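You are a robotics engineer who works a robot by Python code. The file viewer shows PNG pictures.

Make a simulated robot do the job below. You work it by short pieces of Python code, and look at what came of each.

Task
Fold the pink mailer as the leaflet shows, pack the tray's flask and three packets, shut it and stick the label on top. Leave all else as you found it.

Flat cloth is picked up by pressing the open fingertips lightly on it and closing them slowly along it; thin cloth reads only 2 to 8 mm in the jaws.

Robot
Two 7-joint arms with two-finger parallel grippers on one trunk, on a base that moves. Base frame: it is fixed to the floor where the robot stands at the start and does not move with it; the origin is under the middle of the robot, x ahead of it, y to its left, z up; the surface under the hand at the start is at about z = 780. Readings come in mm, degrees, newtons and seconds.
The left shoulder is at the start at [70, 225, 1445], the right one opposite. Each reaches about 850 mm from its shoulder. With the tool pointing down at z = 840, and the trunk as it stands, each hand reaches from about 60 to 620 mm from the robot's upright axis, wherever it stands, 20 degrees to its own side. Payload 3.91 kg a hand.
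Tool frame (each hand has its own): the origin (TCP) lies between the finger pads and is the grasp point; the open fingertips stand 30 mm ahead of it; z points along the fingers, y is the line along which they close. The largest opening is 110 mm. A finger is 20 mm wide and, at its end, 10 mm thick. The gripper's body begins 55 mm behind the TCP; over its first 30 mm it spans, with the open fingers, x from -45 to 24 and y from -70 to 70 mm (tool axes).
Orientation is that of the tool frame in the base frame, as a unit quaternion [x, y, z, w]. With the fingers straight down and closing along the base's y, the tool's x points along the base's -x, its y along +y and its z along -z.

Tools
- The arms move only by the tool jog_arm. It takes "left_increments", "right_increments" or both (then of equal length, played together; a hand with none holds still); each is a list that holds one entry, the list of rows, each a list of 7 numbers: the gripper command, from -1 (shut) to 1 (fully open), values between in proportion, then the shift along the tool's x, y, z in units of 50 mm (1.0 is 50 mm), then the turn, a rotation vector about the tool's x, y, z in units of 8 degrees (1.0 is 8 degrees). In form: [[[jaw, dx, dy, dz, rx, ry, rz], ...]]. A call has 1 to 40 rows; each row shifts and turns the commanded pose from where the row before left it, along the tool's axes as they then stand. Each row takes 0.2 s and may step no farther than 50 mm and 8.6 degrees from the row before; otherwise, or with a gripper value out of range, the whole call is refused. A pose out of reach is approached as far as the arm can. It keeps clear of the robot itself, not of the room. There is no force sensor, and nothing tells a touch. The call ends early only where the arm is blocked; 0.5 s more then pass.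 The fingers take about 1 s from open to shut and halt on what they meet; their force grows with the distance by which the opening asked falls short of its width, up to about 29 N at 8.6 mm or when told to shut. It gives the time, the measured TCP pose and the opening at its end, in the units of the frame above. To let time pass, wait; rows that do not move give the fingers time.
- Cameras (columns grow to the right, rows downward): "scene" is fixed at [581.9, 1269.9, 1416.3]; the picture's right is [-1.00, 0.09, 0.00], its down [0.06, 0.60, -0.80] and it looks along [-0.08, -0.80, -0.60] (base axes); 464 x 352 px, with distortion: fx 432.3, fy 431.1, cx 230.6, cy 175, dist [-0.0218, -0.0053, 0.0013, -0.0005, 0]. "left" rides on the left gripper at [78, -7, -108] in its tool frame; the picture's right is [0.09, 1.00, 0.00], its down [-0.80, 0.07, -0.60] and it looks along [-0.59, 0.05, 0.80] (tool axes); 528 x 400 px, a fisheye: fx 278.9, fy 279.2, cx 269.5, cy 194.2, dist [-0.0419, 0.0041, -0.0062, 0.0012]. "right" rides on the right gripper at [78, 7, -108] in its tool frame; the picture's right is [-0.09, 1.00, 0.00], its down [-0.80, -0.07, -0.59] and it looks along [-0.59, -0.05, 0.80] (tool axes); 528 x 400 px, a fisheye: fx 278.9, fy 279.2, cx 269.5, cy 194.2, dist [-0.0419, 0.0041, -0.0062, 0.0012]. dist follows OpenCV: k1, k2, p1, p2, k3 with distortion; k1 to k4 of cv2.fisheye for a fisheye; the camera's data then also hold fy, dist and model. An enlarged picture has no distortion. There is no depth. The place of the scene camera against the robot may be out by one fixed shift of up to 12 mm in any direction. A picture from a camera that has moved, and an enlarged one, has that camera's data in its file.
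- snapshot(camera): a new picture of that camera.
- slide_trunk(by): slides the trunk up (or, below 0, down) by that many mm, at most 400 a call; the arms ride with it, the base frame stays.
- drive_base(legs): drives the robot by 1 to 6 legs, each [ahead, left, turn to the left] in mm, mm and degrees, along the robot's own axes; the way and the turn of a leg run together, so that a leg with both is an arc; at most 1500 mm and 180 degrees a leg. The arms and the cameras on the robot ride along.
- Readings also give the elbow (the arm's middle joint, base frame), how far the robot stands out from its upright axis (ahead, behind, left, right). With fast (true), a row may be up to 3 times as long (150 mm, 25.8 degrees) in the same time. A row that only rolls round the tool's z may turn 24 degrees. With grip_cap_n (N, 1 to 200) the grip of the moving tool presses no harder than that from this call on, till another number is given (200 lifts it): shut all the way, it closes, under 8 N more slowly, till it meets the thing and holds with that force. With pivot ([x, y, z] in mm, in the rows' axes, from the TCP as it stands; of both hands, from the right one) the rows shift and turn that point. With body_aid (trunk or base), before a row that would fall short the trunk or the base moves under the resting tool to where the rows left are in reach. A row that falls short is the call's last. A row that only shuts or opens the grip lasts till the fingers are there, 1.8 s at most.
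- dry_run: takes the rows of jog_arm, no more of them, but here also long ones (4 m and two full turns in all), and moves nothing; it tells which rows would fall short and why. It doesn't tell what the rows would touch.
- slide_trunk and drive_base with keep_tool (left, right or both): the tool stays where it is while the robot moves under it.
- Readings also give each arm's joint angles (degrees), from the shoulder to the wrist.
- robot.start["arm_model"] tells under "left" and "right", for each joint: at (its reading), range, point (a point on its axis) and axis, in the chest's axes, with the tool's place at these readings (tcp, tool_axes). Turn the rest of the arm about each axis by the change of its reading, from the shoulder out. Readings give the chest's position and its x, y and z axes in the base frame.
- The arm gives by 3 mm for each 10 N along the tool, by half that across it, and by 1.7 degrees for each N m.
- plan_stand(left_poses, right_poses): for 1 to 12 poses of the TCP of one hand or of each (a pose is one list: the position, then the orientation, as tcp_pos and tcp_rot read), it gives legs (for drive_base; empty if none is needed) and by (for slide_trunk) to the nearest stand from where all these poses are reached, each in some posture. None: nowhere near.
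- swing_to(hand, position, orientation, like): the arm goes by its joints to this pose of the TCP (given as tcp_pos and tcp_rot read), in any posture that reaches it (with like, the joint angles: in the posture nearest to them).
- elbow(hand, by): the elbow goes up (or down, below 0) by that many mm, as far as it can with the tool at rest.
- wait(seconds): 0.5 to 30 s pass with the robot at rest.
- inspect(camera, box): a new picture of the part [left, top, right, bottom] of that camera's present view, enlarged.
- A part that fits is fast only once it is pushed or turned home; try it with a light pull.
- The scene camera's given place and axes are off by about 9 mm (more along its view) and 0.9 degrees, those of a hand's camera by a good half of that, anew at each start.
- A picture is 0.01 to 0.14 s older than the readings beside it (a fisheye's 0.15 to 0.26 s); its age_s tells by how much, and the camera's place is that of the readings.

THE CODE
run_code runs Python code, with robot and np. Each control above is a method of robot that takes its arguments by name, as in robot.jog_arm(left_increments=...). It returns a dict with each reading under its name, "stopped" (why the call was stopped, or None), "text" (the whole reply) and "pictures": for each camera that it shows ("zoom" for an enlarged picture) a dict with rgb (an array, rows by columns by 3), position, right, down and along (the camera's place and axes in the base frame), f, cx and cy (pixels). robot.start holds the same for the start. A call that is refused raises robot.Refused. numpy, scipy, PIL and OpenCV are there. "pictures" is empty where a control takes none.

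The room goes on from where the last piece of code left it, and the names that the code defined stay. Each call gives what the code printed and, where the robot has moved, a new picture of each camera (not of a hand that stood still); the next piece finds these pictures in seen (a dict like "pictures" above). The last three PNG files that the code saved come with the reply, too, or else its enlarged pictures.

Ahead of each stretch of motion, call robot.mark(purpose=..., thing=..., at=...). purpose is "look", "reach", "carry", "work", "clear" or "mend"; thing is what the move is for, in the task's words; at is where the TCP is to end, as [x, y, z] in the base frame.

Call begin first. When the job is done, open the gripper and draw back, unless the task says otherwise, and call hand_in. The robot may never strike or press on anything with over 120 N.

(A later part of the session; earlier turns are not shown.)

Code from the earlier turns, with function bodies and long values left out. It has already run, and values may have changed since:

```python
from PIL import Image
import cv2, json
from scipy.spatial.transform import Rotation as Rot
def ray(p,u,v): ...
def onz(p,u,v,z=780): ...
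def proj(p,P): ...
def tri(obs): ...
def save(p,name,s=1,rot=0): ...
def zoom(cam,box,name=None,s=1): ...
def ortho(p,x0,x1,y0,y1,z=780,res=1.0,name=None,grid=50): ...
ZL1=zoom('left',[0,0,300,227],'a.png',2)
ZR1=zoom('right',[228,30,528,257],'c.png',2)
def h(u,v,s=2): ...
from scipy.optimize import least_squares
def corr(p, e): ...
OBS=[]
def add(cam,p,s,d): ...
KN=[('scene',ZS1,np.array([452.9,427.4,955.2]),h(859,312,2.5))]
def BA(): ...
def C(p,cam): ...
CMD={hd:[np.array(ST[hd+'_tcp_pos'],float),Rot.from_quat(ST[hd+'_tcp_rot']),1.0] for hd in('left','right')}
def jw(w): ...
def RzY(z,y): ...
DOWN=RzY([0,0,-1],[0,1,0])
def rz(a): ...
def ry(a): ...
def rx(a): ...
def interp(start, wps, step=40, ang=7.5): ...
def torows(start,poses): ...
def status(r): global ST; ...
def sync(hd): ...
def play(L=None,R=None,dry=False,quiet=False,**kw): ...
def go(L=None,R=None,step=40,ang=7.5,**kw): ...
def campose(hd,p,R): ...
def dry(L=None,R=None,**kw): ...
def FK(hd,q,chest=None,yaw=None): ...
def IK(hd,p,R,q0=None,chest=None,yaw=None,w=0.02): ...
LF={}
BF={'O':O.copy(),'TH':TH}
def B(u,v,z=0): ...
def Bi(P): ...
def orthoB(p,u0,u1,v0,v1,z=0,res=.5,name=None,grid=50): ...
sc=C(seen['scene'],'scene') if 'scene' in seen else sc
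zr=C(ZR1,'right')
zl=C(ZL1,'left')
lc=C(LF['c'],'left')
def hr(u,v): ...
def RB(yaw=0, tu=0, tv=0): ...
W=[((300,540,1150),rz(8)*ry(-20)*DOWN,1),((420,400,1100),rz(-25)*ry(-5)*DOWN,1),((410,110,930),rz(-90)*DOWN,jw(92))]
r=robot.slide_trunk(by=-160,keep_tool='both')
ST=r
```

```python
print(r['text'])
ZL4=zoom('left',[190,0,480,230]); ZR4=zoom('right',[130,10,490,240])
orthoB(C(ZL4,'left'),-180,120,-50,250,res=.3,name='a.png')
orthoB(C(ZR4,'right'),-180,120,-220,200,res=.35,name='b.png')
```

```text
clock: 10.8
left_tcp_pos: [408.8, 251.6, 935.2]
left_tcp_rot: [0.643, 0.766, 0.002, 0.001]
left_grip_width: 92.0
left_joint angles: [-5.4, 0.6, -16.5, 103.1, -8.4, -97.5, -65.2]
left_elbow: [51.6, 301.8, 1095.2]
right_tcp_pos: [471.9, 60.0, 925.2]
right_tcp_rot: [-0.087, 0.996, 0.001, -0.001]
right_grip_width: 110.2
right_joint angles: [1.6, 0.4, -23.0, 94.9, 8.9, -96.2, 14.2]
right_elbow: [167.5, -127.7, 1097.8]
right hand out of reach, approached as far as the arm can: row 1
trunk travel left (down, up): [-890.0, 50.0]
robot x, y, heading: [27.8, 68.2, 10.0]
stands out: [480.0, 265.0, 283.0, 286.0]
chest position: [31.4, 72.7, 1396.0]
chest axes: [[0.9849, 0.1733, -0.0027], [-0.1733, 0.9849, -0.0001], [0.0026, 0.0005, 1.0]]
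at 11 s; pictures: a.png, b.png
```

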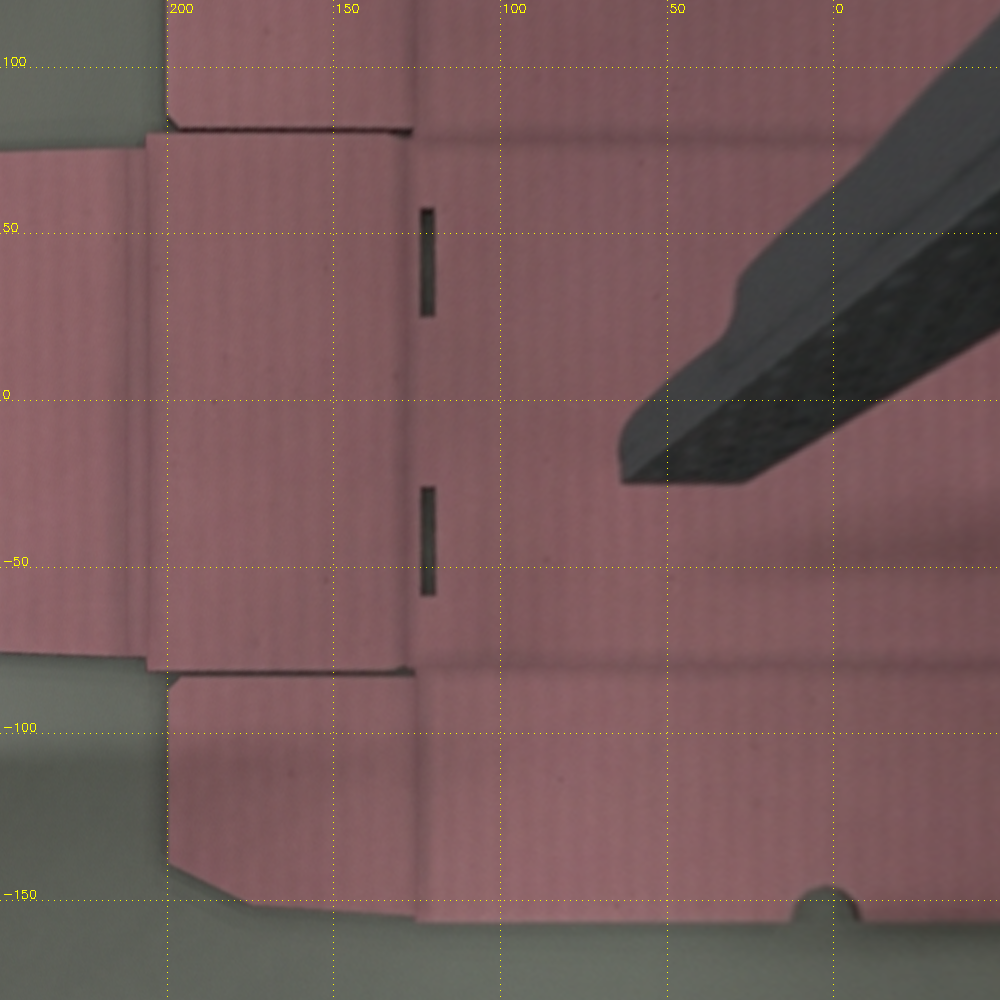

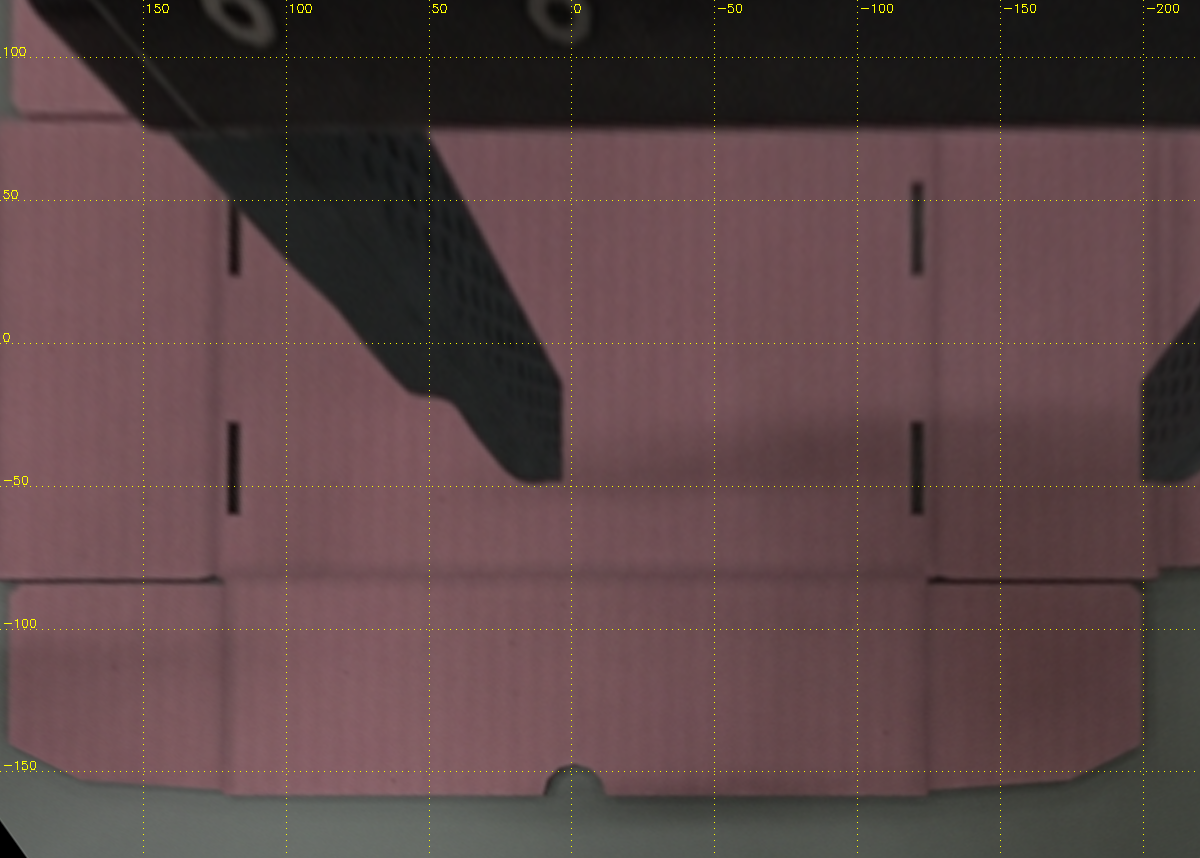

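```python
def o2uv(p,c,r,u1,v1,res,z=0): return tuple(proj(p,B(u1-r*res,v1-c*res,z))[0])
pl=C(ZL4,'left'); pr=C(ZR4,'right')
for k,(c,r_) in {'s+f0':(427,596),'s+f1':(428,487),'s+b0':(427,317),'s+b1':(427,208),'fw+':(416,922),'notch+':(790,922),'notch-':(862,923),'e+1':(250,903),'e+2':(168,863)}.items(): OBS.append(('left',ZL4,k,o2uv(pl,c,r_,120,250,.3)))
for k,(c,r_) in {'s+f0':(233,514),'s+f1':(234,422),'s+b0':(234,275),'s-f0':(916,514),'s-f1':(916,422),'s-b0':(917,275),'s-b1':(917,182),'fw+':(223,795),'fw-':(927,797),'notch+':(544,796),'notch-':(606,796),'e+1':(82,781),'e+2':(8,744),'e-1':(1073,781),'e-2':(1142,745)}.items(): OBS.append(('right',ZR4,k,o2uv(pr,c,r_,120,200,.35)))
def T(hd,x,y,z,st=None):
    st=st or ST; return np.array(st[hd+'_tcp_pos'])+Rot.from_quat(st[hd+'_tcp_rot']).apply([x,y,z])
new=[('left',ZL4,T('left',10,46,30),o2uv(pl,621,483,120,250,.3)),('left',ZL4,T('left',-10,46,30),o2uv(pl,746,483,120,250,.3))]
for x,y,c,r_ in ((10,55,562,481),(-10,55,562,381),(10,-55,1143,482),(-10,-55,1143,380)): new.append(('right',ZR4,T('right',x,y,30),o2uv(pr,c,r_,120,200,.35)))
for c,p,X,uv in new: print(c,proj(C(p,c),X)[0]-uv,proj(p,X)[0]-uv,p['f'])
KN+=new
CE,PT,s=BA(); print({k:np.round(v,2).tolist() for k,v in CE.items()},np.sqrt(np.mean(s.fun**2)))
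for c,p,X,uv in new: print(c,proj(C(p,c),X)[0]-uv)
for k,v in PT.items(): print(k,Bi(v),end='; ')
```

```text
left [2.7 2.2] [-1.5 -3.3] 301.7
left [2.1 3.4] [-1.2 -3.4] 301.7
right [4.9 3.5] [5.7 6. ] 245.6
right [4.5 3.9] [5.1 6.3] 245.6
right [9.7 3.2] [10.2  4.5] 245.6
right [9.1 3. ] [9.4 4.4] 245.6
{'scene': [7.27, -0.69, -7.24, -1.26, -0.42, -0.31], 'left': [1.36, -1.0, 8.78, 0.59, 0.29, -0.74], 'right': [3.28, 3.9, 5.12, -0.1, 0.53, -0.08]} 0.6178175946035067
left [0.  0.3]
left [-0.8  1.9]
right [ 0.9 -2.5]
right [ 0.3 -0.8]
right [-0.6 -3.8]
right [-0.5 -2.5]
e+1 [-149.7  173.6    0.1]; e+2 [-137.8  198.7    0.1]; e-1 [-146.1 -171.1    0.1]; e-2 [-133.5 -194.4    0.1]; fw+ [-154.4  124.     0.1]; fw- [-151.8 -120.5    0.1]; iw+b [ 72.5 288.3   0.1]; iw+f [-73.5 287.1   0.1]; iw-b [  78.2 -276.5    0.1]; iw-f [ -68.4 -278.4    0.1]; notch+ [-153.6   12.3    0.1]; notch- [-153.2   -9.2    0.1]; s+b0 [ 26.9 122.8   0.1]; s+b1 [ 58.8 123.    0.1]; s+f0 [-56.7 121.8   0.1]; s+f1 [-24.6 121.9   0.1]; s-b0 [  29.1 -114.5    0.1]; s-b1 [  61.1 -114.7    0.1]; s-f0 [ -54.1 -115.6    0.1]; s-f1 [ -22.4 -115.3    0.1];
at 11 s; pictures: none, as the robot has not moved
```

```python
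def tip(P,R,w,sg=-1,x=0):
    # TCP so that the inner end edge of the finger on side sg is at P
    return np.array(P)-R.apply([x,sg*w/2,30])
def M(hd): return np.array(ST[hd+'_tcp_pos']),Rot.from_quat(ST[hd+'_tcp_rot'])
robot.mark(purpose='reach',thing='pink mailer, floor and front wall',at=B(-115,75,38).tolist())
r=robot.slide_trunk(by=-85); ST=r; sync('left'); sync('right'); print(r['stopped'])
RL=RB(-90,3.5)
r=go(L=[(tip(B(-163,72,8),RL,92),RL,jw(92),4)],R=[(B(20,-62,38),RB(),jw(92),4)],step=30)
print(Bi(r['left_tcp_pos']),Bi(r['right_tcp_pos']))
ZL5=zoom('left',[130,0,480,240]); ZR5=zoom('right',[110,0,450,240])
orthoB(C(ZL5,'left'),-200,20,0,220,res=.25,name='a.png')
orthoB(C(ZR5,'right'),-120,120,-200,80,res=.28,name='b.png')
```

```text
None
left [415.5 212.4 821.2] err [ 0.6  2.4 -0.3] [ 0.   0.1 -0. ] w 92.0 J [ -4   3 -25  98  -7 -90 -58]
right [575.4 102.8 817.6] err [ 0.5  0.8 -1.1] [0.1 0.1 0. ] w 92.2 J [ 22  -8 -18  64   6 -88  13]
t 14.3 stopped None base [27.8, 68.2, 10.0] chest [32.8, 74.2, 1309.5]
[-117.9   74.2   40.5] [ 20.7 -61.3  36.9]
at 14 s; pictures: scene, right, left, a.png, b.png
```

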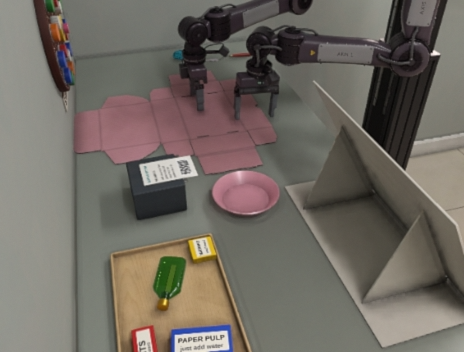

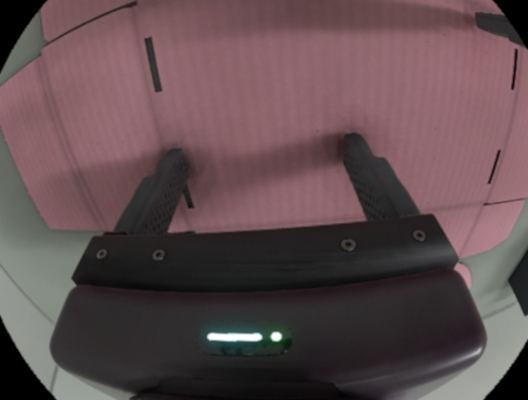

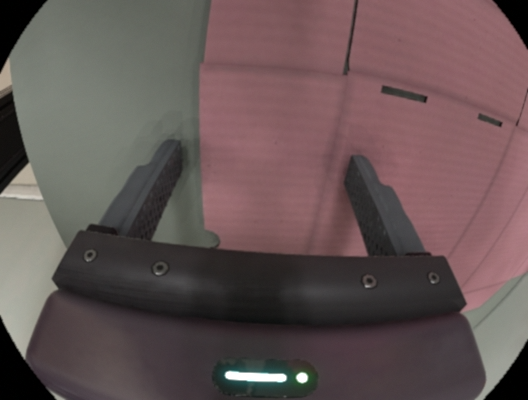

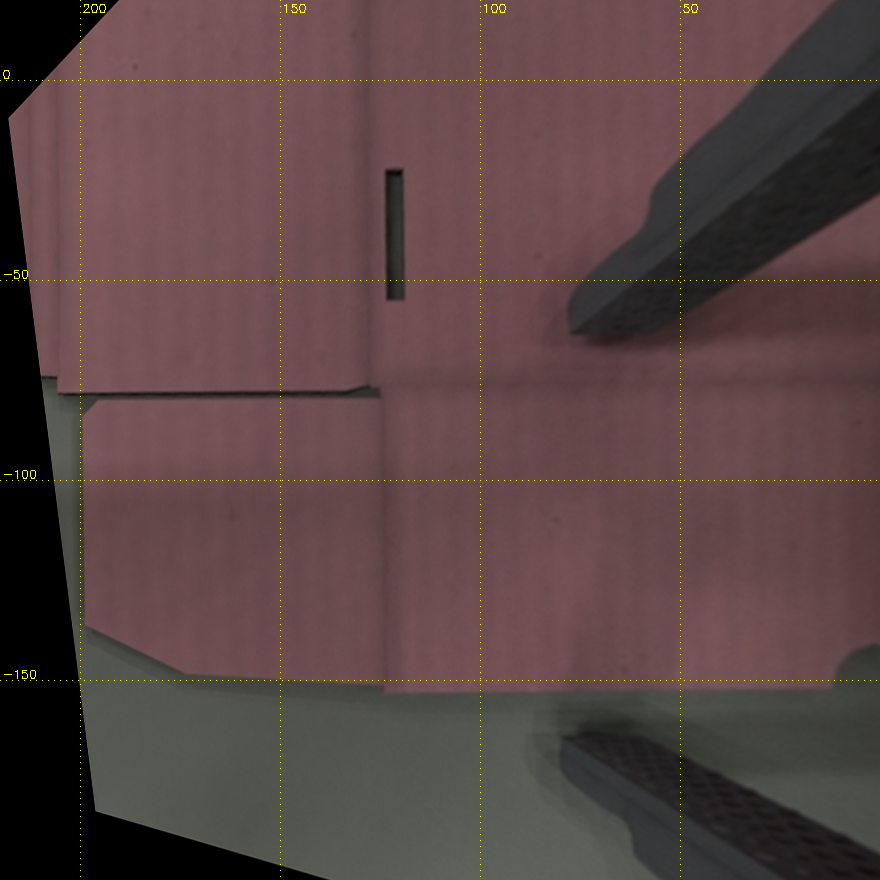

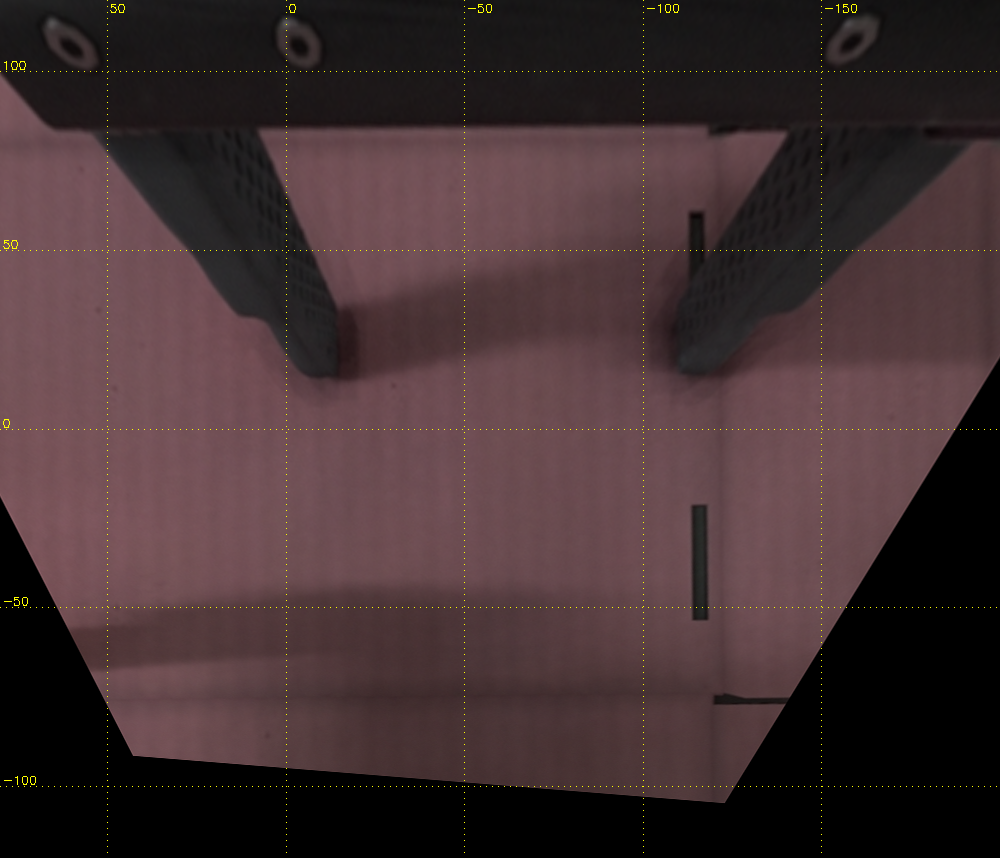

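```python
sl=np.array([PT[k] for k in PT if k[0]=='s']); d=(PT['iw+f']+PT['iw+b']-PT['iw-f']-PT['iw-b'])
BF={'O':sl.mean(0),'TH':np.degrees(np.arctan2(d[1],d[0]))-90}; print(BF)
sync('left'); sync('right')
RL=RB(-90,3.5)
robot.mark(purpose='work',thing='pink mailer, hold floor panel',at=B(18,-64,28).tolist())
r=go(L=[(tip(B(-163,70,-1.5),RL,92),RL,jw(92),3)],R=[(B(18,-64,28.5),RB(),jw(92),3)])
print(Bi(r['left_tcp_pos']),Bi(r['right_tcp_pos']),Bi(T('left',0,-46,30)))
```

```text
{'O': array([546.1, 163.6, 780.8]), 'TH': np.float64(10.480889350393895)}
left [415.8 209.7 813.6] err [-0.6 -1.1  1.6] [0.1 0.3 0.2] w 92.1 J [ -3   3 -26  96  -6 -89 -57]
right [575.9 104.  813.8] err [0.5 0.  4.5] [ 0.  -0.2 -0. ] w 91.9 J [ 23  -8 -18  63   6 -86  13]
t 15.3 stopped None base [27.8, 68.2, 10.0] chest [31.1, 71.8, 1309.8]
[-119.7   69.    32.8] [ 18.5 -64.1  33. ] [-164.    68.9    0.3]
at 15 s; pictures: scene, right, left
```

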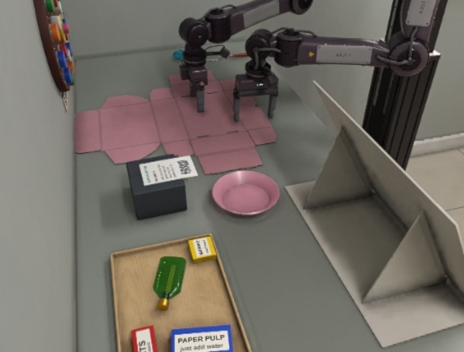

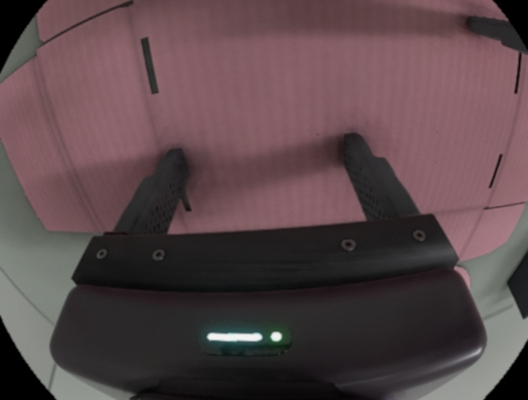

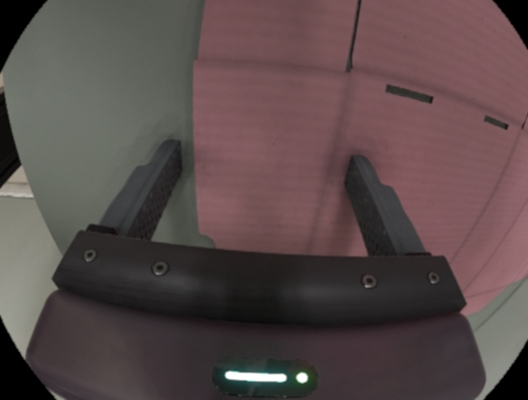

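```python
BF['O'][2]=780.8   # table level; blank top is z=3
robot.mark(purpose='work',thing='pink mailer, front wall',at=B(-119,70,33).tolist())
p=CMD['left'][0]+np.array([0,0,1.4])
r=go(L=[(p,None,jw(92),1),(p,None,jw(64),3)],grip_cap_n=4)
print(Bi(T('left',0,-r['left_grip_width']/2,30)),Bi(r['right_tcp_pos']))
z=zoom('left',[120,80,280,240],'a.png',1.6)
```

```text
left [413.4 210.6 813.4] err [-3.  -0.2 -0. ] [-0.1  0.5 -0.1] w 72.6 J [ -3   3 -26  96  -7 -90 -57]
right [576.  104.3 813.7] err [0.6 0.3 4.4] [ 0.  -0.2 -0. ] w 91.9 J [ 23  -8 -18  63   6 -86  13]
t 21.1 stopped None base [27.8, 68.2, 10.0] chest [31.2, 72.5, 1308.7]
[-156.6   70.4    0.7] [ 18.6 -63.8  32.9]
at 22 s; pictures: scene, left, a.png
```

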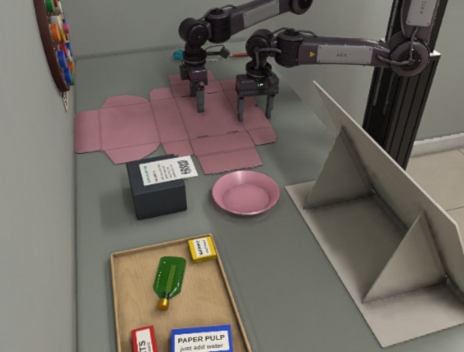

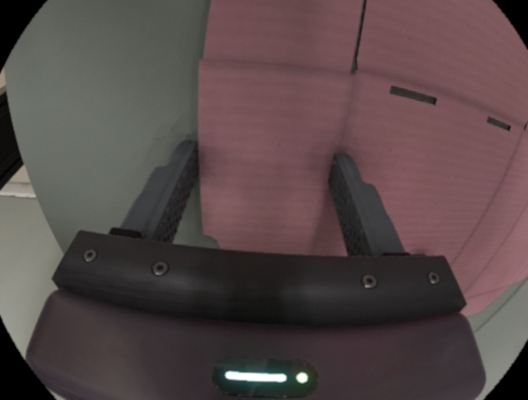

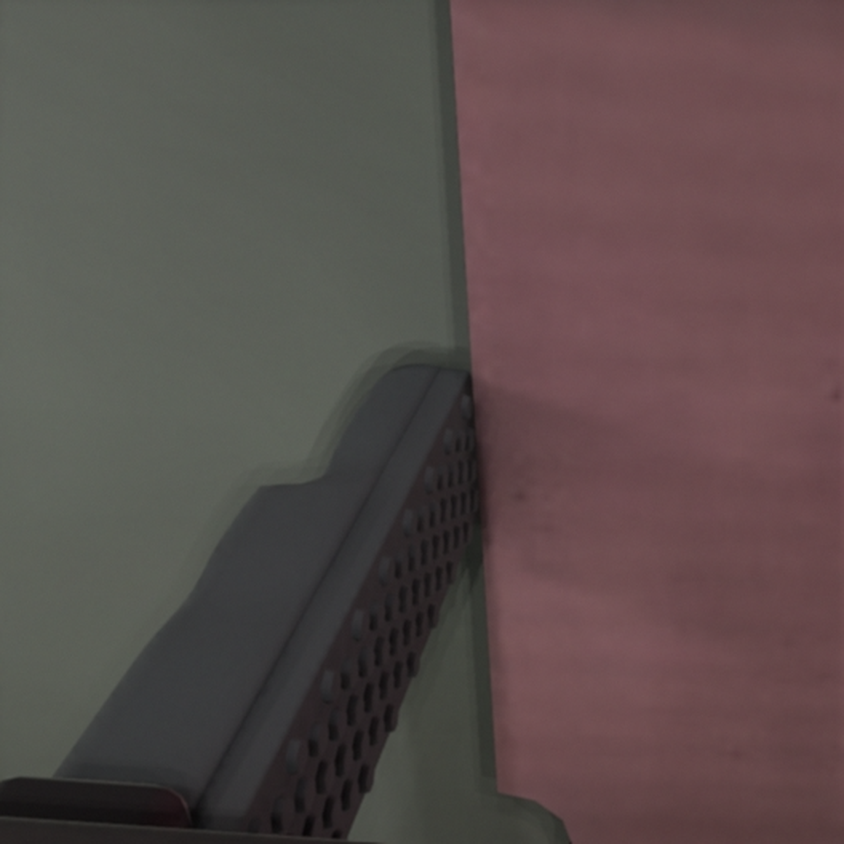

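```python
P0=CMD['left'][0].copy()
def Bv(u,v,z): return rz(BF['TH']).apply([u,v,z])
def arc(th,r=77): t=np.radians(th); return Bv(r*(1-np.cos(t)),0,r*np.sin(t))
robot.mark(purpose='work',thing='pink mailer, front wall',at=(P0+arc(35)).tolist())
r=go(L=[(P0+arc(a),None,None,1) for a in (2,5,10,16,22,28,35)])
print(Bi(T('left',0,-r['left_grip_width']/2,30)),Bi(r['right_tcp_pos']))
z=zoom('scene',[170,50,310,170],'a.png',2)
```

```text
left [430.1 214.7 856.5] err [ 0.   1.3 -1.1] [-0.   0.2  0.1] w 67.1 J [ -1   1 -23 101  -8 -96 -59]
right [576.1 104.3 813.7] err [0.7 0.3 4.4] [ 0.  -0.2 -0. ] w 91.9 J [ 23  -8 -18  63   6 -87  13]
t 24.1 stopped None base [27.8, 68.2, 10.0] chest [31.2, 72.7, 1309.5]
[-136.5   71.3   43.8] [ 18.7 -63.8  32.9]
at 24 s; pictures: scene, left, a.png
```

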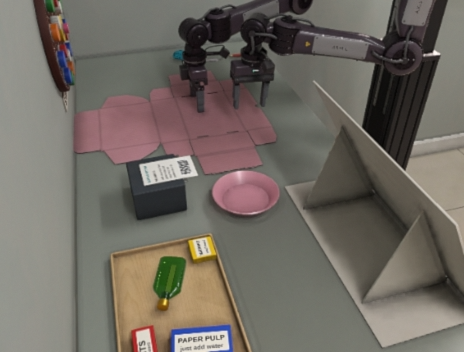

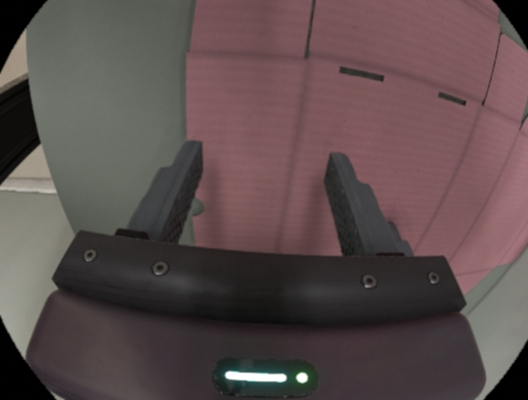

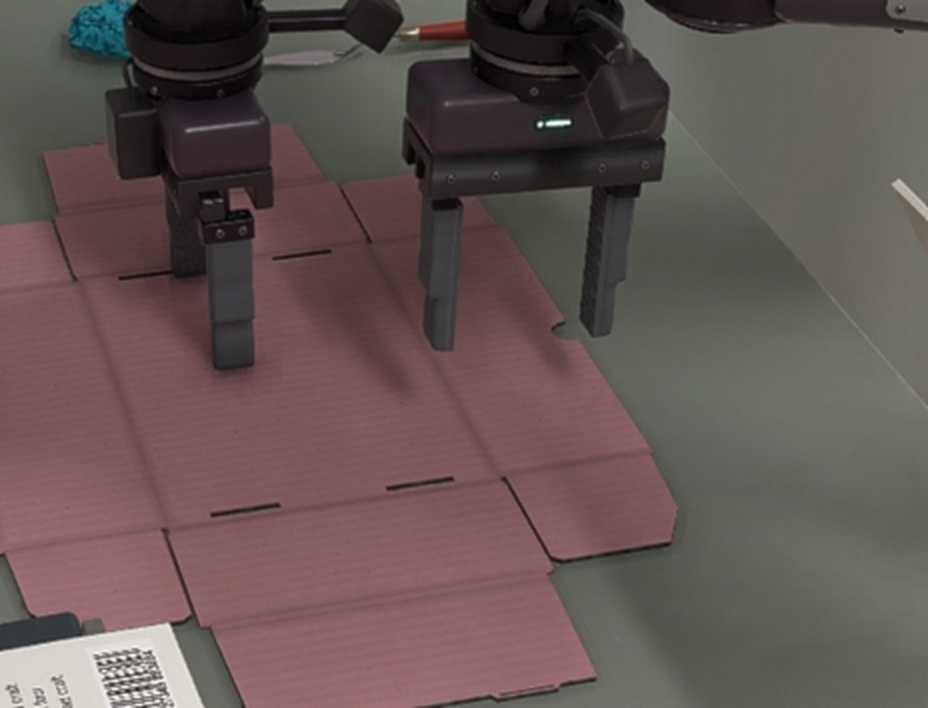

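```python
z=zoom('left',[130,0,400,240]); orthoB(C(z,'left'),-200,20,0,220,z=3,res=.25,name='a.png')
z=zoom('scene',[236,88,280,122],'b.png',2)
z=zoom('right',[400,0,528,110],'c.png',1.6)
```

```text
at 24 s; pictures: a.png, b.png, c.png
```

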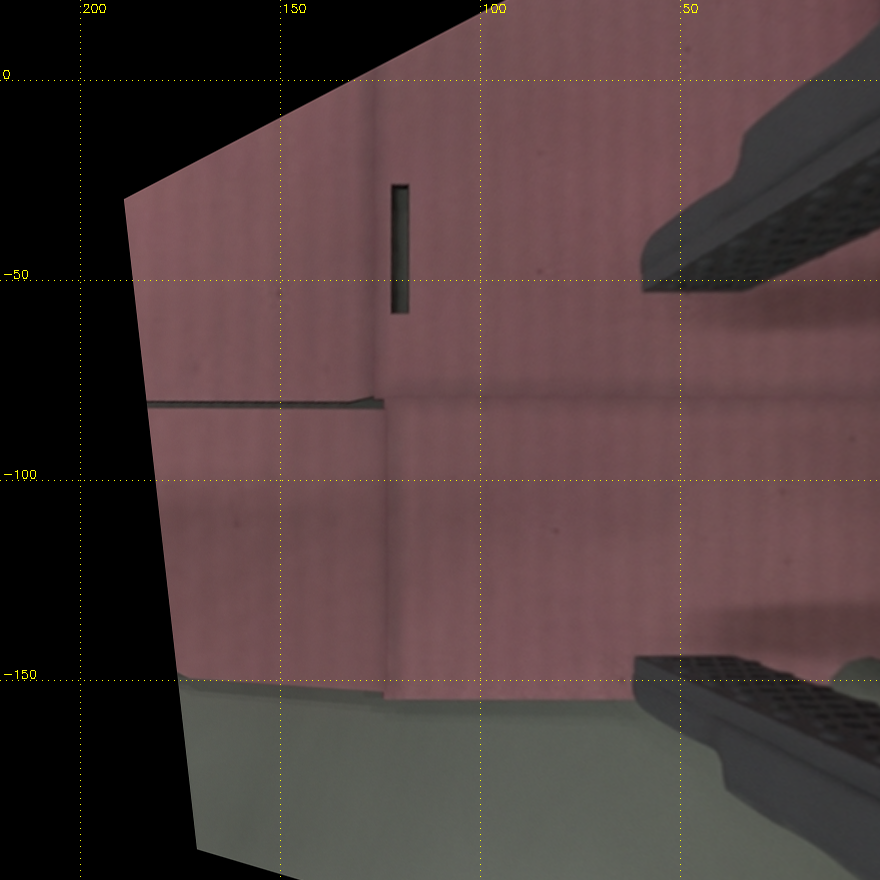

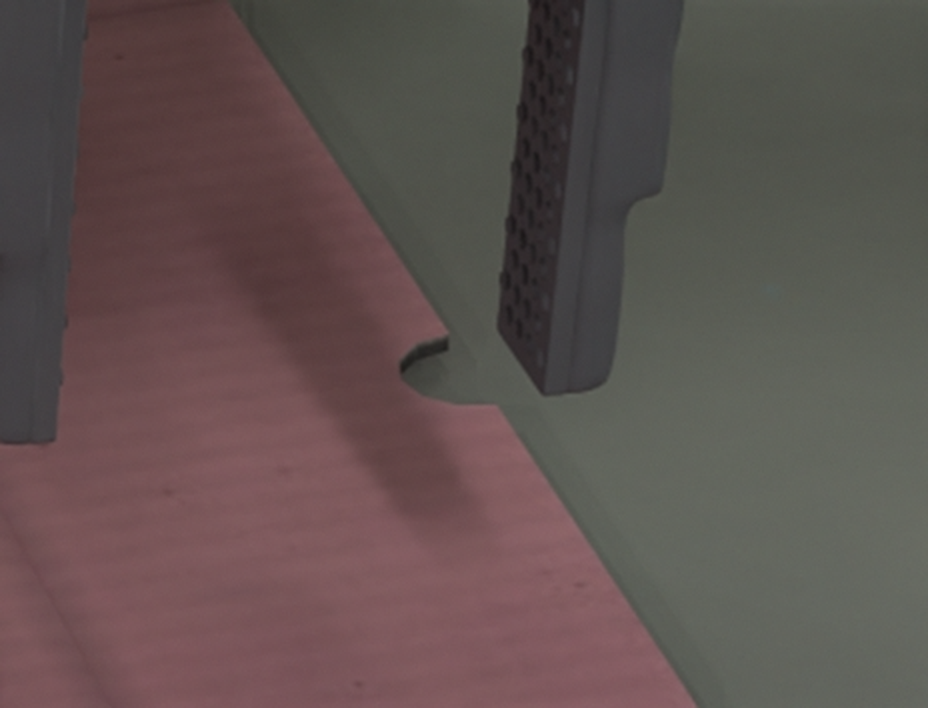

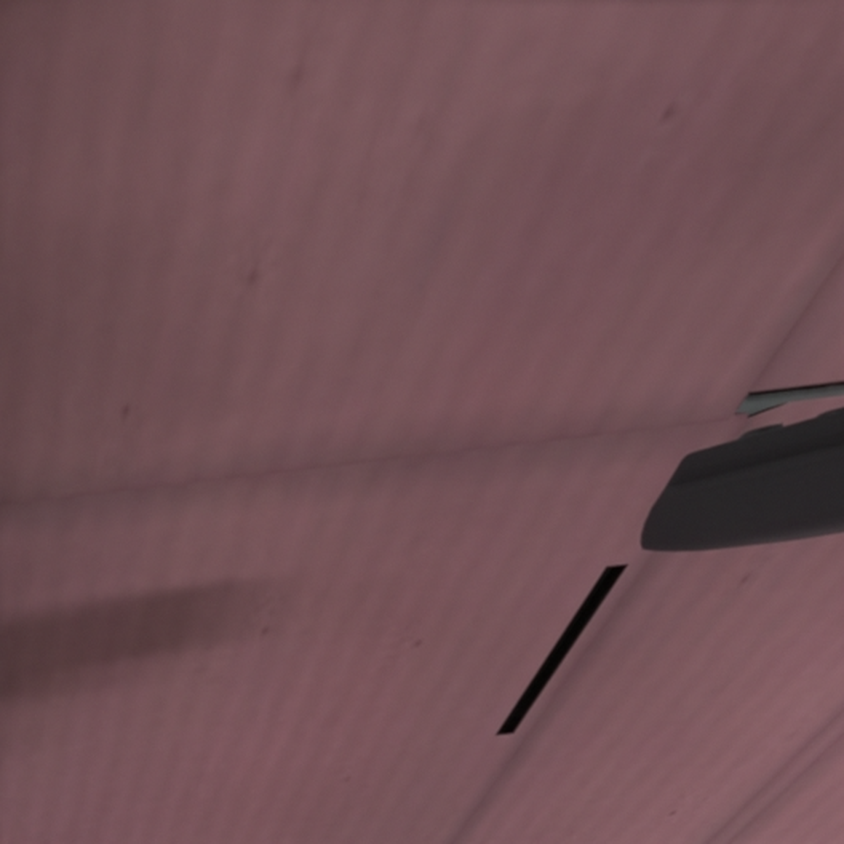

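```python
def A(hd,sg=-1): return Bi(T(hd,0,sg*ST[hd+'_grip_width']/2,30))
robot.mark(purpose='mend',thing='pink mailer, front wall',at=B(-108,48,33).tolist())
RL=RB(-90,3.5); w=88
def LA(u,v,z,R=None,w_=None): 
    R=RL if R is None else R; w_=w_ or w
    return (tip(B(u,v,z),R,w_),R,jw(w_))
r=go(L=[LA(-162,50,14)+(3,),LA(-161,48,-1.2)+(2,),LA(-150.5,48,-1.2)+(3,)],R=[(B(18,-64,25.5),None,None,2)],grip_cap_n=200)
print(A('left'))
r=go(L=[LA(-150.2,48,7)+(1,)])
print(A('left'))
z=zoom('scene',[236,98,286,146],'a.png',2)
z=zoom('left',[120,60,280,240],'b.png',1.6)
```

```text
left [425.9 189.6 813.5] err [-4.8 -1.5  1.3] [-0.1  0.7 -0.1] w 89.8 J [  0   1 -28  92  -7 -90 -55]
right [576.  104.3 813.7] err [0.6 0.3 7.4] [ 0.  -0.2 -0. ] w 91.9 J [ 23  -8 -18  62   6 -86  13]
t 26.0 stopped None base [27.7, 68.2, 10.0] chest [28.3, 71.5, 1309.2]
[-156.8   47.5    0.6]
left [426.9 189.3 818.5] err [-4.1 -1.9 -1.9] [-0.1  0.7 -0.1] w 90.1 J [  0   1 -28  93  -7 -91 -55]
right [576.1 104.4 813.7] err [0.7 0.4 7.4] [ 0.  -0.2 -0. ] w 91.9 J [ 23  -8 -18  62   6 -86  13]
t 26.6 stopped None base [27.7, 68.2, 10.0] chest [28.4, 71.5, 1309.2]
[-156.1   47.     5.6]
at 27 s; pictures: scene, left, a.png, b.png
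```

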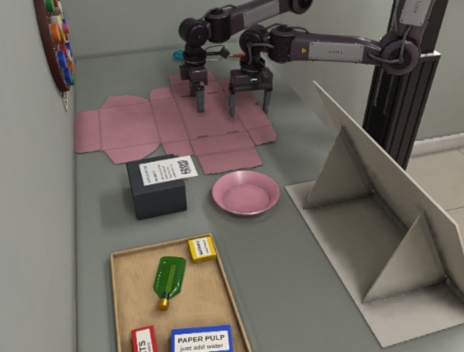

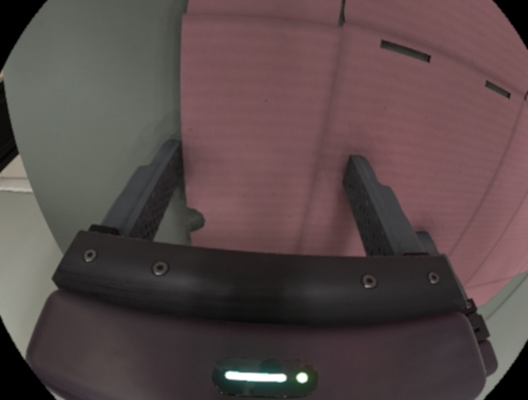

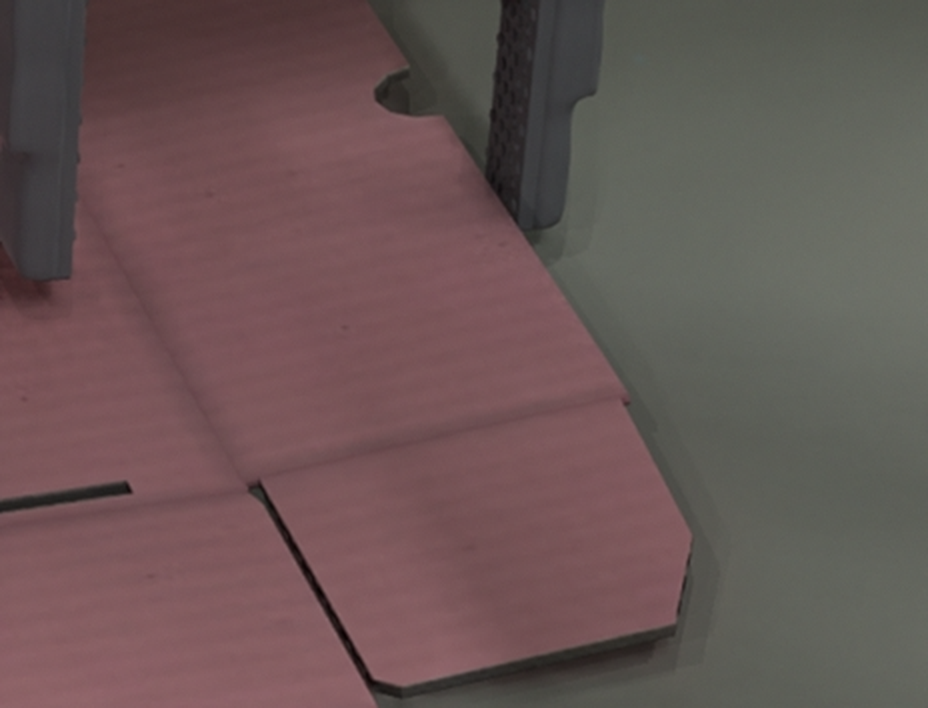

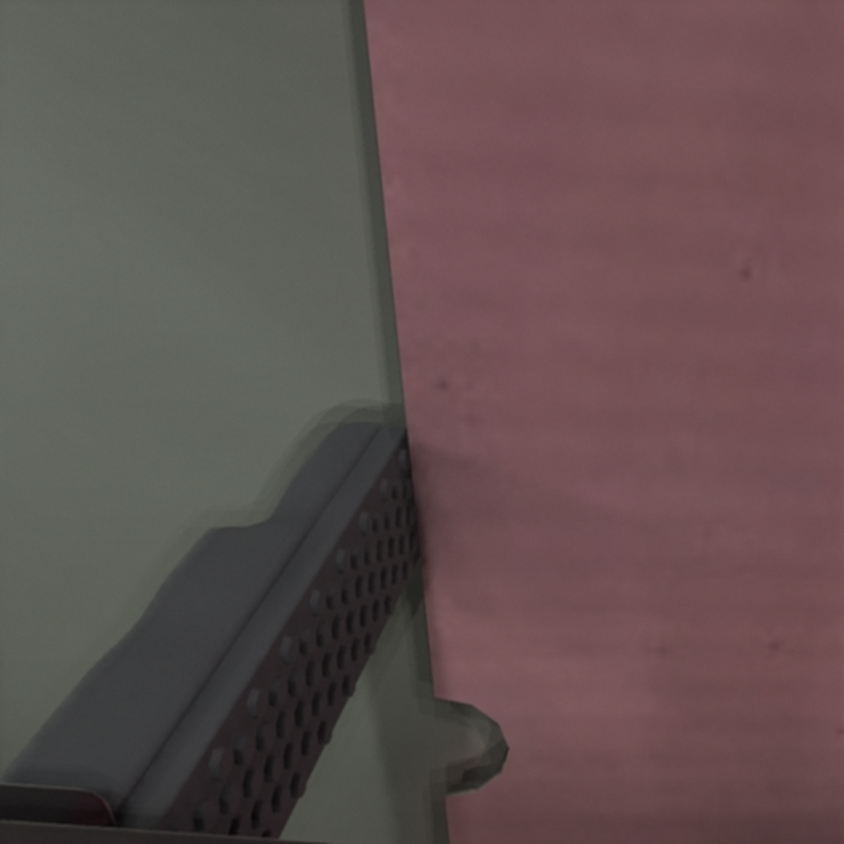

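```python
robot.mark(purpose='work',thing='pink mailer, front wall',at=B(-95,48,62).tolist())
def fa(th,pre=6.5,r=77): t=np.radians(th); return LA(-79-r*np.cos(t)+pre,48,r*np.sin(t))
r=go(L=[fa(a,7)+(1,) for a in (10,15)]); print(A('left'))
e=Bv(1,0,0)@(np.array(r['left_tcp_pos'])-CMD['left'][0]); print(e)
if e<-1.5:
    r=go(L=[fa(a,8)+(1,) for a in (20,26)]); print(A('left'))
z=zoom('scene',[200,70,300,160],'a.png',2)
```

```text
left [428.9 189.9 830.9] err [-5.9 -2.  -2.5] [-0.1  0.8 -0.3] w 90.5 J [  1   1 -27  95  -7 -93 -55]
right [576.1 104.4 813.7] err [0.7 0.4 7.4] [ 0.  -0.2 -0. ] w 91.9 J [ 23  -8 -18  62   6 -86  13]
t 27.5 stopped None base [27.7, 68.2, 10.0] chest [28.1, 71.5, 1309.2]
[-154.2   47.3   18. ]
-6.139764347593657
left [435.1 189.4 845.8] err [-5.7 -3.6 -1.4] [-0.2  1.1 -0.1] w 90.5 J [  2   0 -26  96  -8 -95 -56]
right [576.1 104.5 813.7] err [0.7 0.5 7.4] [ 0.  -0.2 -0. ] w 91.9 J [ 23  -8 -18  62   6 -86  13]
t 28.4 stopped None base [27.7, 68.2, 10.0] chest [29.0, 70.2, 1309.7]
[-148.4   45.6   33.2]
at 28 s; pictures: scene, left, a.png
```

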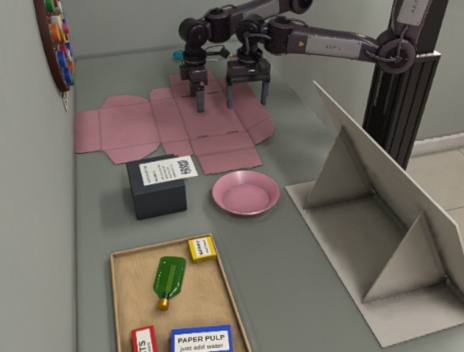

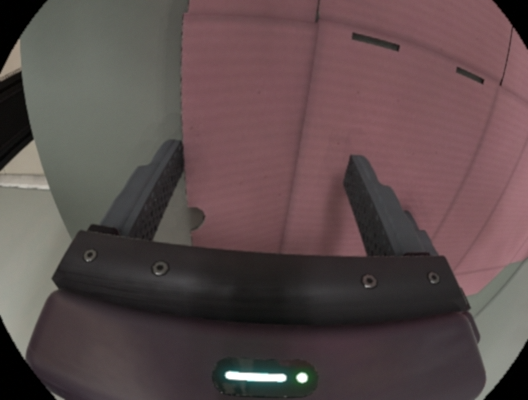

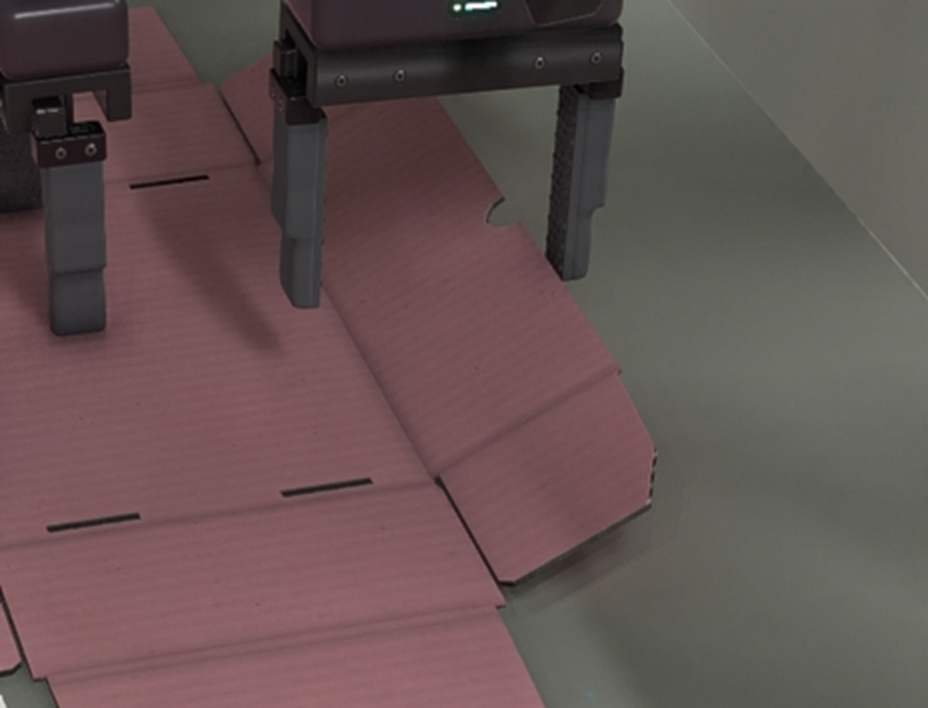

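```python
robot.mark(purpose='work',thing='pink mailer, front wall',at=B(-10,70,85).tolist())
r=go(L=[fa(33,7)+(1,),fa(41,6)+(1,),fa(49,5)+(1,),LA(-113,52,60)+(1,),LA(-98,60,60)+(1,),LA(-80,66,58)+(1,),LA(-66,70,55)+(1,),LA(-56,70,53)+(1,)]); print(A('left'))
z=zoom('scene',[200,60,300,160],'a.png',2)
z=zoom('left',[60,0,400,240],'b.png',1.6)
```

```text
left [517.5 229.3 865.2] err [-2.1 -0.6 -1.2] [-0.2 -0.1  0.1] w 88.5 J [ 14  -4 -18  84 -10 -95 -62]
right [576.1 104.5 813.7] err [0.7 0.5 7.4] [ 0.  -0.1 -0. ] w 91.9 J [ 23  -8 -18  63   6 -87  13]
t 31.1 stopped None base [27.7, 68.2, 10.0] chest [30.4, 72.0, 1309.6]
[-58.4  69.6  51.7]
at 31 s; pictures: scene, left, a.png, b.png
```

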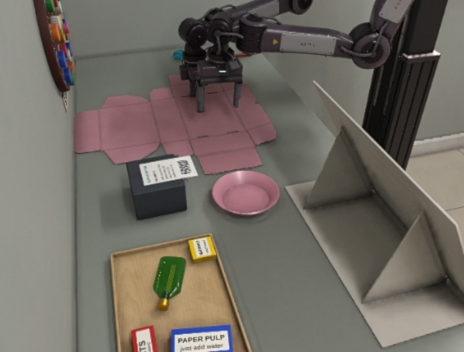

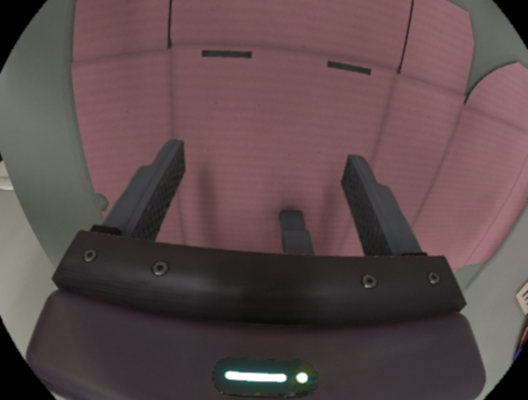

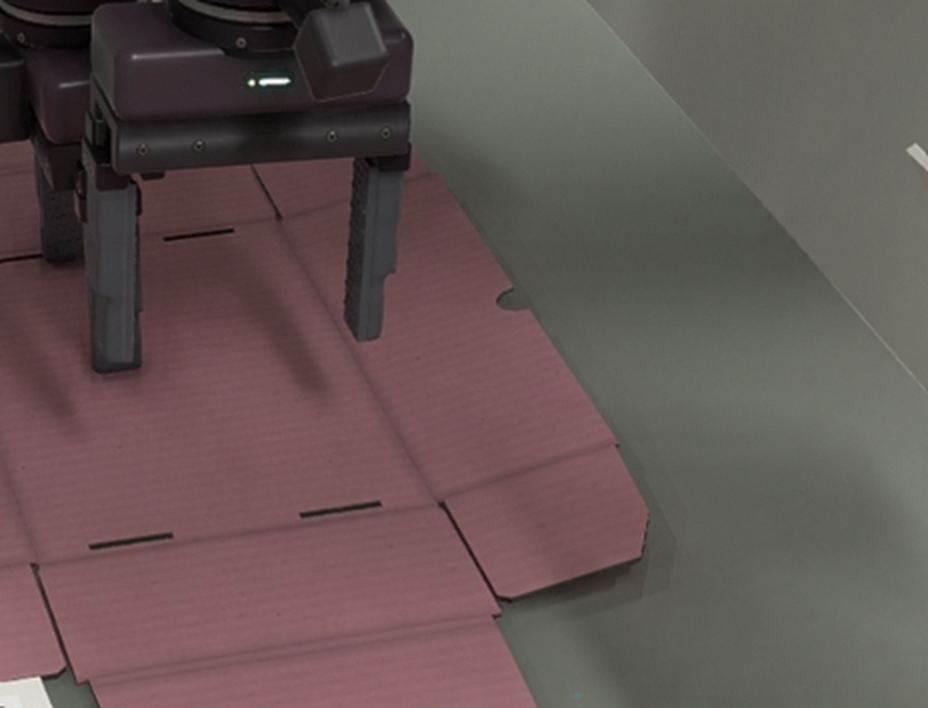

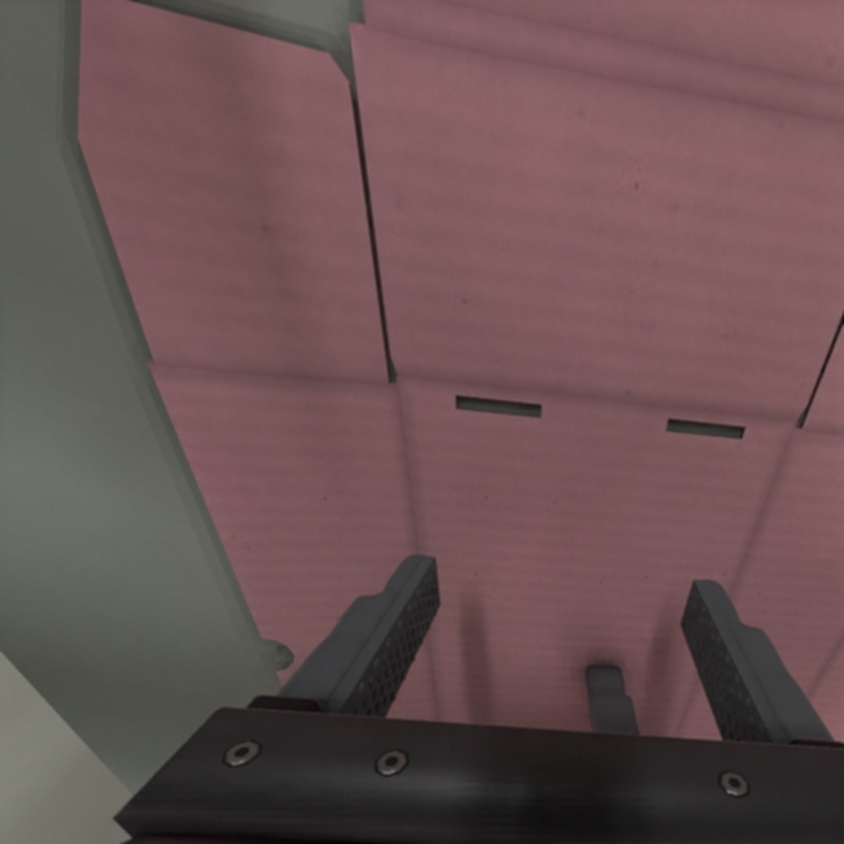

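```python
TK=2.8
def hinge(p,ax,a):
    R=Rot.from_rotvec(np.array(ax,float)*np.radians(a)).as_matrix(); p=np.array(p,float)
    Hm=np.eye(4); Hm[:3,:3]=R; Hm[:3,3]=p-R@p; return Hm
def model(a):
    g=lambda k:a.get(k,0); zc=TK/2; P={}
    def put(n,Hm,pts): P[n]=(Hm,np.array(pts,float))
    put('base',np.eye(4),[(-79,-125.5),(-79,125.5),(79,125.5),(79,-125.5)])
    HF=hinge((-79,0,zc),(0,1,0),g('F')); put('F',HF,[(-79,-123),(-156,-123),(-156,-11),(-147,0),(-156,11),(-156,123),(-79,123)])
    HB=hinge((79,0,zc),(0,-1,0),g('B')); put('B',HB,[(79,-123),(157.5,-123),(157.5,123),(79,123)])
    HL=HB@hinge((157.5,0,zc),(0,-1,0),g('L')); put('L',HL,[(157.5,-114),(312,-114),(312,114),(157.5,114)])
    put('T',HL@hinge((312,0,zc),(0,-1,0),g('T')),[(312,-110),(362,-110),(377,-104),(383,-90),(383,90),(377,104),(362,110),(312,110)])
    for s,n in((1,'l'),(-1,'r')):
        put('F'+n,HF@hinge((0,123*s,zc),(s,0,0),g('F'+n)),[(-82.5,123*s),(-82.5,195*s),(-86,198*s),(-138.5,198*s),(-151,173*s),(-154,123*s)])
        put('B'+n,HB@hinge((0,123*s,zc),(s,0,0),g('B'+n)),[(82.5,123*s),(82.5,195*s),(86,198*s),(138.5,198*s),(151,173*s),(154,123*s)])
        put('D'+n,HL@hinge((0,114*s,zc),(s,0,0),g('D'+n)),[(158.5,114*s),(162,130*s),(177,151*s),(198,168*s),(224,182*s),(281,182*s),(305,115*s)])
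        HS=hinge((0,125.5*s,zc),(s,0,0),g('S'+n)); put('S'+n,HS,[(-81,125.5*s),(-81,204*s),(81,204*s),(81,125.5*s)])
        HR=HS@hinge((0,204*s,zc),(s,0,0),g('R'+n)); put('R'+n,HR,[(-76.5,204*s),(-76.5,210.5*s),(76.5,210.5*s),(76.5,204*s)])
        put('I'+n,HR@hinge((0,210.5*s,zc),(s,0,0),g('I'+n)),[(-76.5,210.5*s),(-73.5,284.5*s),(73.5,284.5*s),(76.5,210.5*s)])
    return P
def mp(a,n,u,v,z=TK): return (model(a)[n][0]@np.array([u,v,z,1]))[:3]
def over(p,cam,a,name,s=2,only=None,pts=(),col=(0,255,255)):
    q=C(p,cam); im=np.array(Image.fromarray(p['rgb']).resize((int(p['rgb'].shape[1]*s),int(p['rgb'].shape[0]*s)),Image.LANCZOS))
    for n,(Hm,pl) in model(a).items():
        if only and n not in only: continue
        X=np.c_[pl,np.full(len(pl),TK),np.ones(len(pl))]@Hm.T; X=X[:,:3]
        for i in range(len(X)):
            L=np.linalg.norm(X[i]-X[i-1]); seg=np.linspace(X[i-1],X[i],max(2,int(L/3)))
            W_=BF['O']+rz(BF['TH']).apply(seg); W_=W_[(W_-q['position'])@q['along']>5]
            if len(W_):
                for x,y in (proj(q,W_)+.5)*s-.5:
                    if abs(x)<5e3 and abs(y)<5e3: cv2.circle(im,(int(round(x)),int(round(y))),1,col,-1)
    for P_ in pts:
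        x,y=(proj(q,P_)[0]+.5)*s-.5; cv2.circle(im,(int(x),int(y)),4,(255,255,0),1)
    Image.fromarray(im).save(name)
def fit(obs,a,keys,pose=False):
    # obs: (pic,cam,scale,(px,py),panel,u,v)
    def f(x):
        b=dict(a); b.update(zip(keys,x)); r=[]
        for p,cam,s,uv,n,u,v in obs:
            X=mp(b,n,u,v)
            if pose: X=rz(x[-1]).apply(X)+[x[-3],x[-2],0]
            r+=list((proj(C(p,cam),B(*X))[0]-h(*uv,s))*s)
        return np.array(r)
    s_=least_squares(f,[a.get(k,0) for k in keys]+([0,0,0] if pose else []))
    print(dict(zip(list(keys)+['du','dv','dth'],np.round(s_.x,1).tolist())),'res',s_.fun.round())
    return s_.x
zs=zoom('scene',[200,60,300,160])
fit([(zs,'scene',2,(618,446),'F',-156,123),(zs,'scene',2,(441,504),'base',-79,124),(zs,'scene',2,(301,516),'base',-26,119.4),(zs,'scene',2,(90,547),'base',58,119.4),(zs,'scene',2,(164,239),'base',-26,-119.4)],{},['F'],True)
over(zs,'scene',{'F':7},'a.png')
```

```text
{'F': 10.0, 'du': 1.6, 'dv': 4.9, 'dth': -0.0} res [ 3. -0. -4. -1.  1.  1. -0.  1. -0. -1.]
at 31 s; pictures: a.png
```

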